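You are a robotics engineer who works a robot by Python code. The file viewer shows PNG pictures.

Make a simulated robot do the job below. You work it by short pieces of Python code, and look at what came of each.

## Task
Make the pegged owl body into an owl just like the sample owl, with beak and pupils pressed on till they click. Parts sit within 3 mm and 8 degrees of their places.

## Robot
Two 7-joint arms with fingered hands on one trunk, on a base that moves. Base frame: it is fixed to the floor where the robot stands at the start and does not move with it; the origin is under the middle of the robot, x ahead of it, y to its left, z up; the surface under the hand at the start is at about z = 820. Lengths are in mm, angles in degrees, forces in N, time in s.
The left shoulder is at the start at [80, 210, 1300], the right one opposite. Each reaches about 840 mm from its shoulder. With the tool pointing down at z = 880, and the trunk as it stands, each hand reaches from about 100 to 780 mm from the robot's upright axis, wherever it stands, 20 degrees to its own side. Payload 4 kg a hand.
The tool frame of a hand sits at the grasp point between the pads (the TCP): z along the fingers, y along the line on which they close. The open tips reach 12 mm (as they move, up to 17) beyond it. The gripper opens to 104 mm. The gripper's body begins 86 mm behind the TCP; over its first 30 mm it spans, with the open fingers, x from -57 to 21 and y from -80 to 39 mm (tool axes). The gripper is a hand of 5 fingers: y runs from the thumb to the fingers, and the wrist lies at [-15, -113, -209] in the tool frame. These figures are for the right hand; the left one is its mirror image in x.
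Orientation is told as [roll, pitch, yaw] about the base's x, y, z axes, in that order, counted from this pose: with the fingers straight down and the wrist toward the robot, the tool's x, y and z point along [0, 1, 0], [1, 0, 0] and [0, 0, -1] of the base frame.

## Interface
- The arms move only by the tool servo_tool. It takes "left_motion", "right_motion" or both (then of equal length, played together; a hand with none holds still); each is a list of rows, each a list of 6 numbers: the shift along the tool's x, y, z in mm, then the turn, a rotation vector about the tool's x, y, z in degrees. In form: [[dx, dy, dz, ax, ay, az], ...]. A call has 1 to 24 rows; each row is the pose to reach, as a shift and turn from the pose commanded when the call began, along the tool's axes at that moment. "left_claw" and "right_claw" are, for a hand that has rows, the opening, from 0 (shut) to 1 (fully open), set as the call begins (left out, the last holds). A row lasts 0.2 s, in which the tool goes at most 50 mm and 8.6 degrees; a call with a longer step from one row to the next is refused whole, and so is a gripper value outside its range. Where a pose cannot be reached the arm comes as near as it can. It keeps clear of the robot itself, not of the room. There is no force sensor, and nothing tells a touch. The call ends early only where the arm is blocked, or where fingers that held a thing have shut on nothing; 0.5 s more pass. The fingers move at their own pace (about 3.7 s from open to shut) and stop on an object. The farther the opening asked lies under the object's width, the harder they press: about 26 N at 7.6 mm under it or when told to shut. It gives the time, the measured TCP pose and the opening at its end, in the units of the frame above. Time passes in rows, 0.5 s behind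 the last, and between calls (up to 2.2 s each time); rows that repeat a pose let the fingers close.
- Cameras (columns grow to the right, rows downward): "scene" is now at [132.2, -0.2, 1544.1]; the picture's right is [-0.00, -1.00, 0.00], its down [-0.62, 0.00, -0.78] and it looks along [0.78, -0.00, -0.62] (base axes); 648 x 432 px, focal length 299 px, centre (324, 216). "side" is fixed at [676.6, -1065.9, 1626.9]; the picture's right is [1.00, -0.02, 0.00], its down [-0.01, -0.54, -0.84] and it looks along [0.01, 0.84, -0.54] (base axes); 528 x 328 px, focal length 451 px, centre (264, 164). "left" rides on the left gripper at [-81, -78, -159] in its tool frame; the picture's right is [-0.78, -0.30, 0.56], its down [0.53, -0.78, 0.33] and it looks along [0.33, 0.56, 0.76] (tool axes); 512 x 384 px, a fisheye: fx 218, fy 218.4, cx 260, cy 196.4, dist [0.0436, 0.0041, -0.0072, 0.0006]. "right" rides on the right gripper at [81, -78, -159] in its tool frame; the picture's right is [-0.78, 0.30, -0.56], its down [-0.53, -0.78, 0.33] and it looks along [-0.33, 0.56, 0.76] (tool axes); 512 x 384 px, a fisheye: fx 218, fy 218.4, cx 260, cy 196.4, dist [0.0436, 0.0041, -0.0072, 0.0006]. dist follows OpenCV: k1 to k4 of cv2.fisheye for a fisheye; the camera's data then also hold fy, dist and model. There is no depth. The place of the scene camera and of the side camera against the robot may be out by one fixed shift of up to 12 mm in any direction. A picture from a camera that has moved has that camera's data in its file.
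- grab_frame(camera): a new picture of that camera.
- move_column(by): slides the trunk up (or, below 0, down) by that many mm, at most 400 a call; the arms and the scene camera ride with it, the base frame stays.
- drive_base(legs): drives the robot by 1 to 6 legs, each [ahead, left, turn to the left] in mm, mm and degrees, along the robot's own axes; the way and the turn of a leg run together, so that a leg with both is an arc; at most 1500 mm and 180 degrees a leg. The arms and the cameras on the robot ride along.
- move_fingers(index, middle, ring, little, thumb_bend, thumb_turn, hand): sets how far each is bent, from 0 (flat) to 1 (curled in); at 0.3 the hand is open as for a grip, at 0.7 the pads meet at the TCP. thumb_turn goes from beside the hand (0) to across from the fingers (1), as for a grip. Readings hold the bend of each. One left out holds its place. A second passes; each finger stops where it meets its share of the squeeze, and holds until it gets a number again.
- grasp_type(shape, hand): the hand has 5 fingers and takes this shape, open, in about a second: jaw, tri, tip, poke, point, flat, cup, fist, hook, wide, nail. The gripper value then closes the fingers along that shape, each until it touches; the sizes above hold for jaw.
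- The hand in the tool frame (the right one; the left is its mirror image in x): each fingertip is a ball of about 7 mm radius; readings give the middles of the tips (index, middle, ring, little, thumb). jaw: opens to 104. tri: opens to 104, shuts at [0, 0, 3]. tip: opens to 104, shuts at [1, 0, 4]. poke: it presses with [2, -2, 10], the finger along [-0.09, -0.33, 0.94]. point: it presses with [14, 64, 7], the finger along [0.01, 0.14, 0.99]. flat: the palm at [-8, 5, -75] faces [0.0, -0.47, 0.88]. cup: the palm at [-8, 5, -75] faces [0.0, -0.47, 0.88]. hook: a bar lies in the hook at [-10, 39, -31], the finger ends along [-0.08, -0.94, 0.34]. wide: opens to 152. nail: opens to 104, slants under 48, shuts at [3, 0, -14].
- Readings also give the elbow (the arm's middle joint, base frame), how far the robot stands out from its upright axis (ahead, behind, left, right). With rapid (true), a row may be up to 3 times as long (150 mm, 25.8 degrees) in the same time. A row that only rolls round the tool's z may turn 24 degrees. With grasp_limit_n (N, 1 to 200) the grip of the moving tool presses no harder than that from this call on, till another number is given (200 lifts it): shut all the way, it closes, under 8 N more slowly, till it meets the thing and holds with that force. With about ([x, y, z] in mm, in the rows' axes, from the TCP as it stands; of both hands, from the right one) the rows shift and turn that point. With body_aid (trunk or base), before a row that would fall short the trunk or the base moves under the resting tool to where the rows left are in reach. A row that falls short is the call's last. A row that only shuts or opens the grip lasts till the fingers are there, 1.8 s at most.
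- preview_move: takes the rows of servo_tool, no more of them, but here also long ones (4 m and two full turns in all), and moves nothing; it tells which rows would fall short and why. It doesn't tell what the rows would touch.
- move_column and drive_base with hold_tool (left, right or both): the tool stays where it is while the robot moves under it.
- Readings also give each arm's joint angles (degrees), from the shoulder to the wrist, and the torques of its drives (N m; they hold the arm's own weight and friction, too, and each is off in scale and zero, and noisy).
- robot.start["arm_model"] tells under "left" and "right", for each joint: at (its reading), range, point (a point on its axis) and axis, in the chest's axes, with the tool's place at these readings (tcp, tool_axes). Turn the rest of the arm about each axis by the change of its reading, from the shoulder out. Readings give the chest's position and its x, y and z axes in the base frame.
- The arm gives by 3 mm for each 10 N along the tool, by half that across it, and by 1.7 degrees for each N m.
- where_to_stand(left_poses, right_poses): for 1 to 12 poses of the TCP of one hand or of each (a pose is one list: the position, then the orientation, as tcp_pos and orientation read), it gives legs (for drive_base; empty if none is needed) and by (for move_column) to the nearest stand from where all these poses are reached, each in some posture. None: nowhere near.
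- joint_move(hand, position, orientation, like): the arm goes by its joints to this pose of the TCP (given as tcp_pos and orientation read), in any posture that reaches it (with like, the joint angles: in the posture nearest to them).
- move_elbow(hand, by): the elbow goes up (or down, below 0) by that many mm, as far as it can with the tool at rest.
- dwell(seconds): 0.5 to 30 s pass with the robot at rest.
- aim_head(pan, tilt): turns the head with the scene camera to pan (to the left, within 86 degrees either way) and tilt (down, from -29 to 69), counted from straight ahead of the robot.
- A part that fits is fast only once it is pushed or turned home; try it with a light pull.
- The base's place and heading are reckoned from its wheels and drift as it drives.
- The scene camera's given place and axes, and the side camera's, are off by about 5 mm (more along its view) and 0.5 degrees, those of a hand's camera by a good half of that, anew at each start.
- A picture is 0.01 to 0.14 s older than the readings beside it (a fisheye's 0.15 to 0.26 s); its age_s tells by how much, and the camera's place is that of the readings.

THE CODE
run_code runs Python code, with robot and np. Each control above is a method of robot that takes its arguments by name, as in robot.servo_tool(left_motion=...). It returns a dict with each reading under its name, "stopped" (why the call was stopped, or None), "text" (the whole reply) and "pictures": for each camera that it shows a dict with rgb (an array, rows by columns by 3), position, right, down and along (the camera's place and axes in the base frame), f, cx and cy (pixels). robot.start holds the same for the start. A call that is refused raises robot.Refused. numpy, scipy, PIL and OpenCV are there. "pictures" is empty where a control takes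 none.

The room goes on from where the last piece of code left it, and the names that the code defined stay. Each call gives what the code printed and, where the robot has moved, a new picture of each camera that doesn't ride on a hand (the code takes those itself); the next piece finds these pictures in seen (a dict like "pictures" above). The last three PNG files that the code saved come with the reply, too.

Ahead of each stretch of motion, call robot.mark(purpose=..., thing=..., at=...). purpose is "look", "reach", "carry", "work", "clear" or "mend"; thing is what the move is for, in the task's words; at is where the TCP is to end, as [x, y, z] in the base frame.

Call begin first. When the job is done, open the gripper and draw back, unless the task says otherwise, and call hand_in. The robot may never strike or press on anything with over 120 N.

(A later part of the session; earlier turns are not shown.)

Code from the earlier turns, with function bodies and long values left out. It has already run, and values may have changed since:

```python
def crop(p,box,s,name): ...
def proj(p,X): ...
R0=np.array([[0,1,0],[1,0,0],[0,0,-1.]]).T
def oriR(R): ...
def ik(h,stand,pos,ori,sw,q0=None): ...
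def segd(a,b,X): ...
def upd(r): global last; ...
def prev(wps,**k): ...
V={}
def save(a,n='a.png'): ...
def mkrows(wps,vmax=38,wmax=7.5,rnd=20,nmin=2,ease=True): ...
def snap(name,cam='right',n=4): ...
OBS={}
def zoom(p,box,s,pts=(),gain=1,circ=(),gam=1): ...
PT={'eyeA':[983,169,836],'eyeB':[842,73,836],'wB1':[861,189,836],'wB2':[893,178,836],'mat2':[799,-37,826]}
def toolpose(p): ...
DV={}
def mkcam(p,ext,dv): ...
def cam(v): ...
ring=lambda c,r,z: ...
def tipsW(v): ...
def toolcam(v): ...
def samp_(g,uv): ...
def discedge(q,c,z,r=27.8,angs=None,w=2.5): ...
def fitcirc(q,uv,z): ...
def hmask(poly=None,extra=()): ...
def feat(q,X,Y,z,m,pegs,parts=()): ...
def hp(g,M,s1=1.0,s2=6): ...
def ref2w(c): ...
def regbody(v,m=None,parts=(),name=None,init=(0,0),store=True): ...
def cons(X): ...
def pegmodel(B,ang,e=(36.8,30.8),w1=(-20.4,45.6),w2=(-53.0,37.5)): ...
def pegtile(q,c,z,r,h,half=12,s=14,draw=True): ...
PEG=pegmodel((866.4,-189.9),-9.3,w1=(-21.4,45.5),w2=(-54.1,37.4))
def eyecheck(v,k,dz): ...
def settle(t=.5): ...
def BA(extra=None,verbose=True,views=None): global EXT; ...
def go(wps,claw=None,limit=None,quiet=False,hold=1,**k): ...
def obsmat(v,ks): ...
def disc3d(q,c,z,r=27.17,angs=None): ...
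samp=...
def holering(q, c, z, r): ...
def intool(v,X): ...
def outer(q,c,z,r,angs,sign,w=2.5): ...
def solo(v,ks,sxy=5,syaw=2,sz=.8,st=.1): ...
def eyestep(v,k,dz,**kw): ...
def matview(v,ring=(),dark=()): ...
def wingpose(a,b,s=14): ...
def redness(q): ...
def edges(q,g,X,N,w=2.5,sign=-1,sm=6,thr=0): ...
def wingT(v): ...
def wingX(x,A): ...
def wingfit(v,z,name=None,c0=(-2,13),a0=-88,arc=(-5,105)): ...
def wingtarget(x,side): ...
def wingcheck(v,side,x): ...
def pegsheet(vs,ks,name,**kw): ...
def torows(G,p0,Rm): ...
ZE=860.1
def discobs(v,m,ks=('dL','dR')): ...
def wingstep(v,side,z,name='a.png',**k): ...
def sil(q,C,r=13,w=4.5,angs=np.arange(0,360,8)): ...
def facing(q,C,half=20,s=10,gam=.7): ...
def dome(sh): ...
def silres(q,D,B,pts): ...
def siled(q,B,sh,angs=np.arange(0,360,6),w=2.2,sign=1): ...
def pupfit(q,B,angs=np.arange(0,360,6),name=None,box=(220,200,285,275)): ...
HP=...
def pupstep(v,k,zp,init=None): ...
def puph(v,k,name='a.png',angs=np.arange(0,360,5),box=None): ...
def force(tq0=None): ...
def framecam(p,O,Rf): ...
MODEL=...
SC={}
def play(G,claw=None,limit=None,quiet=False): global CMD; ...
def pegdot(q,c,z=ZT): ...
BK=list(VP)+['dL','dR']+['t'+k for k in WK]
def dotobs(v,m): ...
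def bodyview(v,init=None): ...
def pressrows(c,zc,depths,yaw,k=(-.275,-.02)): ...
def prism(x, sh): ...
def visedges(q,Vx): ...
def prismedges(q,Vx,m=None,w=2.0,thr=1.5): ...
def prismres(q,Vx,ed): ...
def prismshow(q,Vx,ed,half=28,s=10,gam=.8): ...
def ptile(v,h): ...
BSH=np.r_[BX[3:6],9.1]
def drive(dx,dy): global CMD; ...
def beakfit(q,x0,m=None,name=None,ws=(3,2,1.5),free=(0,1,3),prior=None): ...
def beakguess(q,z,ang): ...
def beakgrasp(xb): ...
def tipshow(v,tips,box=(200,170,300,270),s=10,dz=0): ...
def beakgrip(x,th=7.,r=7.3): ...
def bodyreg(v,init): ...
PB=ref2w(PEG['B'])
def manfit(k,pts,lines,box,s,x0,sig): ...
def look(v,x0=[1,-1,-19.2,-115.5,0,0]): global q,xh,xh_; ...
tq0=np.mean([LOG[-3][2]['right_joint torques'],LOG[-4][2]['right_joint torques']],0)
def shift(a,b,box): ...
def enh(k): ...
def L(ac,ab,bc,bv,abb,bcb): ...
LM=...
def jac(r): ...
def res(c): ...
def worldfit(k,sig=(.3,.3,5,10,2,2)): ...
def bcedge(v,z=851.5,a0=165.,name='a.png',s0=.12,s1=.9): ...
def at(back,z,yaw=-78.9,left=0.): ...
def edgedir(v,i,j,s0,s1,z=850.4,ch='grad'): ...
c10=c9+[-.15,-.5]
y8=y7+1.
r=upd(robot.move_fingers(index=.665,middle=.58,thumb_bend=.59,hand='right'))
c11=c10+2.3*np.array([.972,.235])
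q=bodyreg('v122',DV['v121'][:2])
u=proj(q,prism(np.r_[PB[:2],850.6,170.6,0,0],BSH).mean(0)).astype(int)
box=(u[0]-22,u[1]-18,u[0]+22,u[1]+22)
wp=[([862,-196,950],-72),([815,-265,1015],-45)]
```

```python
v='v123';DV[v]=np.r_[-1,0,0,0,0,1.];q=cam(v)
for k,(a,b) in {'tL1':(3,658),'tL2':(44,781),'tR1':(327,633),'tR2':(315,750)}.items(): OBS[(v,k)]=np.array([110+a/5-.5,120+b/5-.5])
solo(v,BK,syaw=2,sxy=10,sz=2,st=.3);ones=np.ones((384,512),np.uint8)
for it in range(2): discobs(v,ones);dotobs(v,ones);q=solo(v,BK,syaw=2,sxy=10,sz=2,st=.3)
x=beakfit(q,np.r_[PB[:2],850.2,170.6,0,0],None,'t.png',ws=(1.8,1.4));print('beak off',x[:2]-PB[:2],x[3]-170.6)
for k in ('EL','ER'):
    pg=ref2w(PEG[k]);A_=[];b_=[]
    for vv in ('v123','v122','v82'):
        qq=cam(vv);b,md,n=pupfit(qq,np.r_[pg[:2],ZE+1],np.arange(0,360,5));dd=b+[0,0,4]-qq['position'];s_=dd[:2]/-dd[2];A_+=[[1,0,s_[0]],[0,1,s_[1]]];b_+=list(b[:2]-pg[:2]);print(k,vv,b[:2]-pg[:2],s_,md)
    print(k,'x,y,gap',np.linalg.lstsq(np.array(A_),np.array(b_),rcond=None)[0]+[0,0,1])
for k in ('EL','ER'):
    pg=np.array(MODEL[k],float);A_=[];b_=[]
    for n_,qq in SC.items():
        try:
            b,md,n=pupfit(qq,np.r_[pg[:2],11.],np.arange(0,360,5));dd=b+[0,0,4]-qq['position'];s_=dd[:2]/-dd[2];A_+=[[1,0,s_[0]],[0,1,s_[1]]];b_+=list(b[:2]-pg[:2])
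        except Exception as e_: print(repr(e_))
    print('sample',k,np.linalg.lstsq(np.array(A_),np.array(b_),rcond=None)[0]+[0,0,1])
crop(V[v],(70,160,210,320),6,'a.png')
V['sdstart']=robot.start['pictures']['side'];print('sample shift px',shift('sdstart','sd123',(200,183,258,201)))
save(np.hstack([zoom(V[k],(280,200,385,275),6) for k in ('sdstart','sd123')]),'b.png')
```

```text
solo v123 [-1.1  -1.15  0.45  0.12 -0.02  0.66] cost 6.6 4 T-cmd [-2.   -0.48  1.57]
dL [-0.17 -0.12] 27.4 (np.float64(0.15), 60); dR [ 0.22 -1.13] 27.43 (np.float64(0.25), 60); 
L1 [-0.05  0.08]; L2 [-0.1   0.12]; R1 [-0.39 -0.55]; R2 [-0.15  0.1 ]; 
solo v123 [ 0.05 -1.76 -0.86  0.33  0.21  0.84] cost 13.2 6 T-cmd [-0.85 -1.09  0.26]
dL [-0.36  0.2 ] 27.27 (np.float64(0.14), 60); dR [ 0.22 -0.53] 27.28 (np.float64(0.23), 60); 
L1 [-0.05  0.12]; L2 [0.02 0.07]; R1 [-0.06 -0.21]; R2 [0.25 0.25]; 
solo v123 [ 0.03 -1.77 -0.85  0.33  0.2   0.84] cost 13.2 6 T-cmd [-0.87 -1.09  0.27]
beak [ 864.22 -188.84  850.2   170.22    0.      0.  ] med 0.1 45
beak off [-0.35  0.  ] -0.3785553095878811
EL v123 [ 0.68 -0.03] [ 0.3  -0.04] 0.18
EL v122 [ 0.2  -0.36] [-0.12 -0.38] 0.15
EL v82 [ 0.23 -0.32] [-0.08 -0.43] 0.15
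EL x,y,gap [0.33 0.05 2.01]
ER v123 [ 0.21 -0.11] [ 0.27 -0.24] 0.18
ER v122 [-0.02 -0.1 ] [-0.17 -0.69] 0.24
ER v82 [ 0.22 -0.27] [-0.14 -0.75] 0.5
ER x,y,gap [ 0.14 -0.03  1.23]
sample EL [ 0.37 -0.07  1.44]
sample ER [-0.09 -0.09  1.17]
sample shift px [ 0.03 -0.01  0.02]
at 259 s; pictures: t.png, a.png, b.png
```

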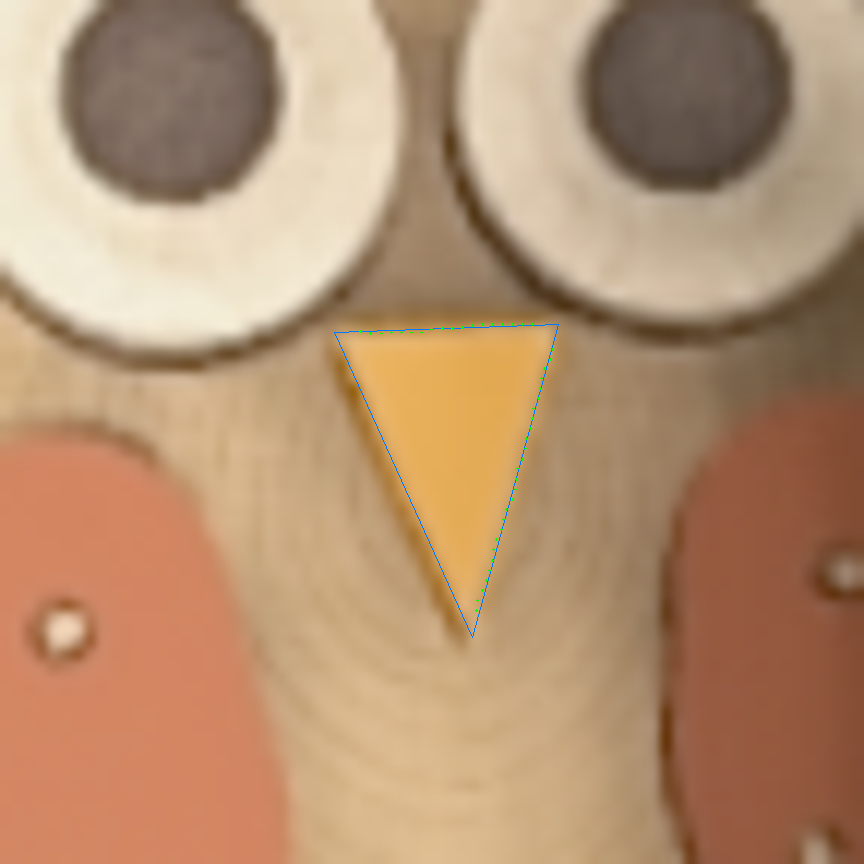

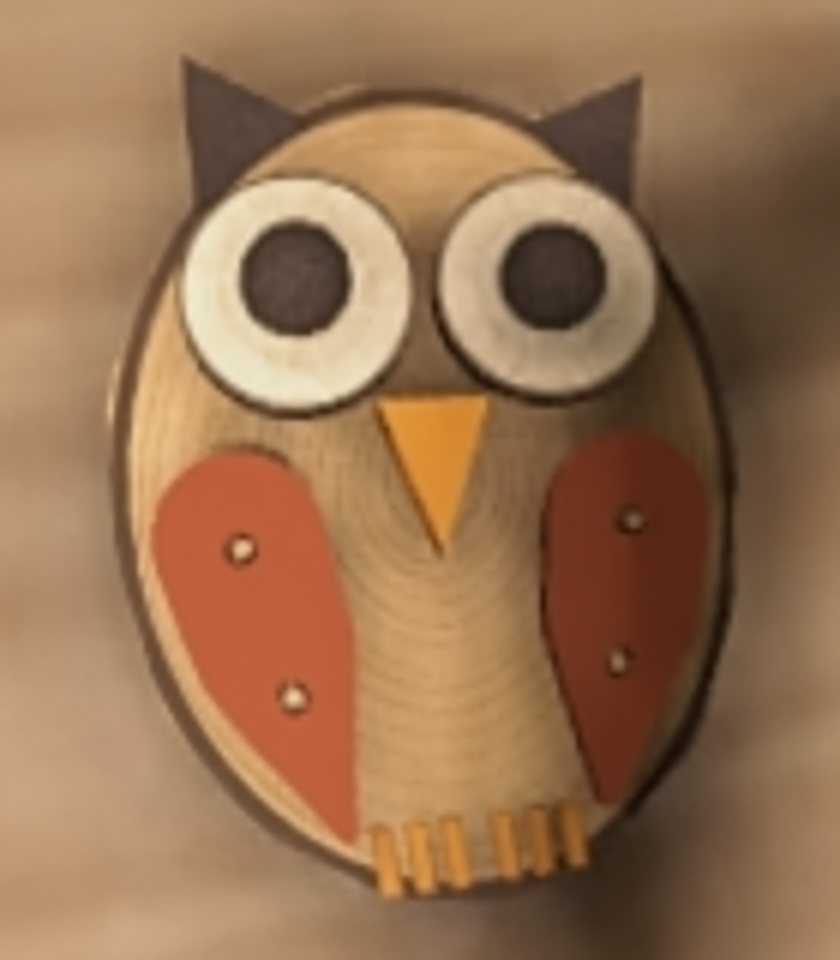

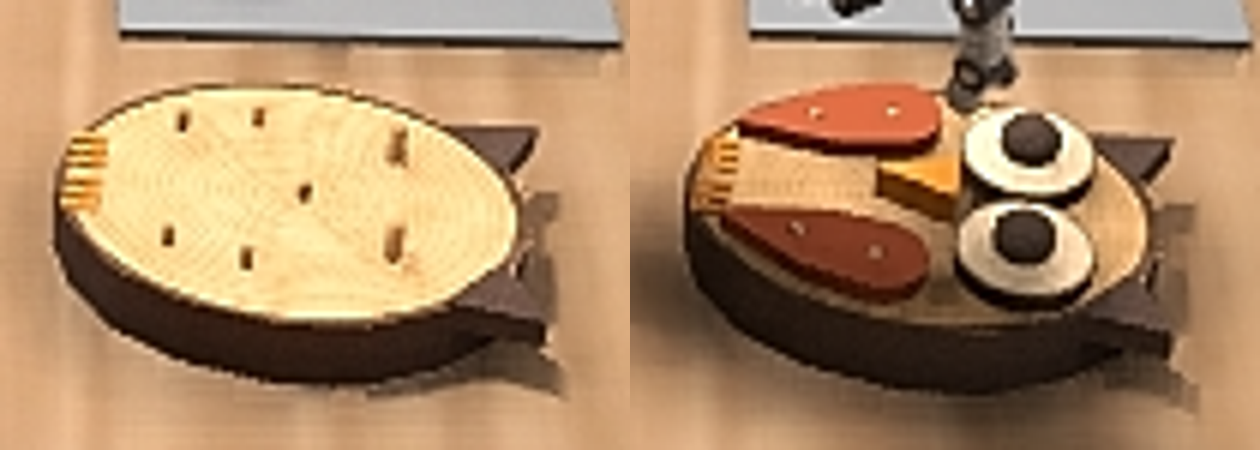

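```python
def rel(v,k,m=None,angs=np.arange(0,360,4)):
    q=cam(v);n='d'+k[1];c=PT[n];m=hmask(HP) if m is None else m
    for it in range(3):
        uv=discedge(q,c,ZE);ii=uv.round().astype(int);uv=uv[m[ii[:,1],ii[:,0]]>0];f_=fitcirc(q,uv,ZE);c=f_[0]
    b,md,n_=pupfit(q,np.r_[c[:2],ZE+1],angs);dd=b+[0,0,4]-q['position'];return b[:2]-c[:2],dd[:2]/-dd[2],md,f_[1],len(uv),c[2]
DV['v71']=DV['v70'].copy()*[0,0,0,0,0,1]+[-.7,1.5,0,0,0,0]
for k,vs in (('EL',['v66','v68','v71','v82','v85','v93','v99','v102','v110','v116','v121','v122','v123']),('ER',['v47','v52','v61','v66','v68','v71','v82','v93','v99','v122','v123'])):
    for v in vs:
        try: print(k,v,*[np.round(a,2) for a in rel(v,k,ones if v in ('v123','v71') else None)])
        except Exception as e_: print(k,v,repr(e_))
save(np.hstack([zoom(V[v],(195,185,315,305),5,gam=.7) for v in ('v66','v68','v71')]),'a.png')
```

```text
EL v66 [ 0.76 -0.62] [ 0.38 -0.48] 0.35 0.13 27 27.23
EL v68 [0.83 0.04] [ 0.38 -0.47] 0.29 0.14 27 27.2
EL v71 [ 0.92 -0.03] [ 0.29 -0.37] 0.19 0.19 60 27.19
EL v82 [0.5  0.23] [-0.08 -0.43] 0.15 0.13 60 27.18
EL v85 [0.46 0.14] [-0.09 -0.46] 0.1 0.12 60 27.28
EL v93 [0.44 0.06] [-0.08 -0.42] 0.16 0.13 60 27.17
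EL v99 [0.51 0.1 ] [-0.09 -0.43] 0.19 0.09 60 27.19
EL v102 [0.5  0.17] [-0.09 -0.43] 0.2 0.11 60 27.14
EL v110 [0.61 0.21] [-0.08 -0.46] 0.1 0.14 60 27.21
EL v116 [0.42 0.22] [-0.11 -0.44] 0.15 0.08 60 27.17
EL v121 [0.37 0.09] [-0.13 -0.46] 0.16 0.11 53 27.14
EL v122 [0.42 0.23] [-0.12 -0.38] 0.19 0.15 60 27.14
EL v123 [1.19 0.13] [ 0.3  -0.04] 0.18 0.13 60 27.27
ER v47 [ 0.52 -1.19] [ 0.38 -0.47] 0.4 0.17 29 27.07
ER v52 [ 0.05 -0.45] [ 0.37 -0.47] 0.2 0.16 29 27.24
ER v61 IndexError('too many indices for array: array is 1-dimensional, but 2 were indexed')
ER v66 [ 0.94 -2.42] [ 0.17 -0.53] 0.74 0.17 6 80.42
ER v68 [ 1.27 -0.86] [ 0.25 -0.33] 0.66 0.78 16 27.0
ER v71 [ 0.67 -0.58] [ 0.25 -0.62] 0.46 0.13 25 27.62
ER v82 [0.08 0.06] [-0.14 -0.75] 0.53 0.12 33 27.17
ER v93 [-0.36  0.09] [-0.13 -0.75] 0.34 0.08 36 27.14
ER v99 [-0.34 -0.25] [-0.15 -0.76] 0.31 0.14 35 27.12
ER v122 [-0.49 -0.12] [-0.17 -0.69] 0.25 0.14 36 27.07
ER v123 [-0.    0.14] [ 0.27 -0.24] 0.18 0.23 60 27.28
at 259 s; pictures: a.png
```

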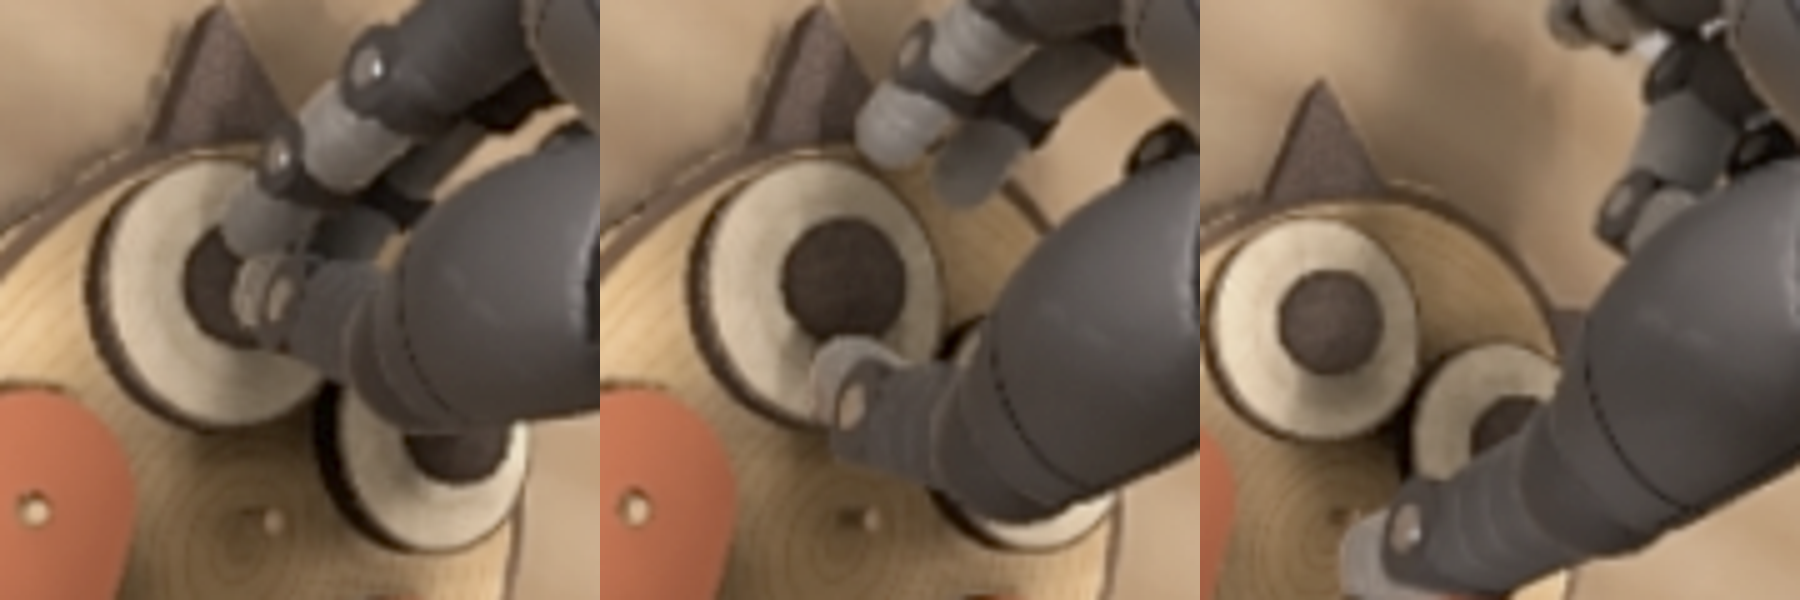

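Request:
hand_in()

```text
Handed in.
```

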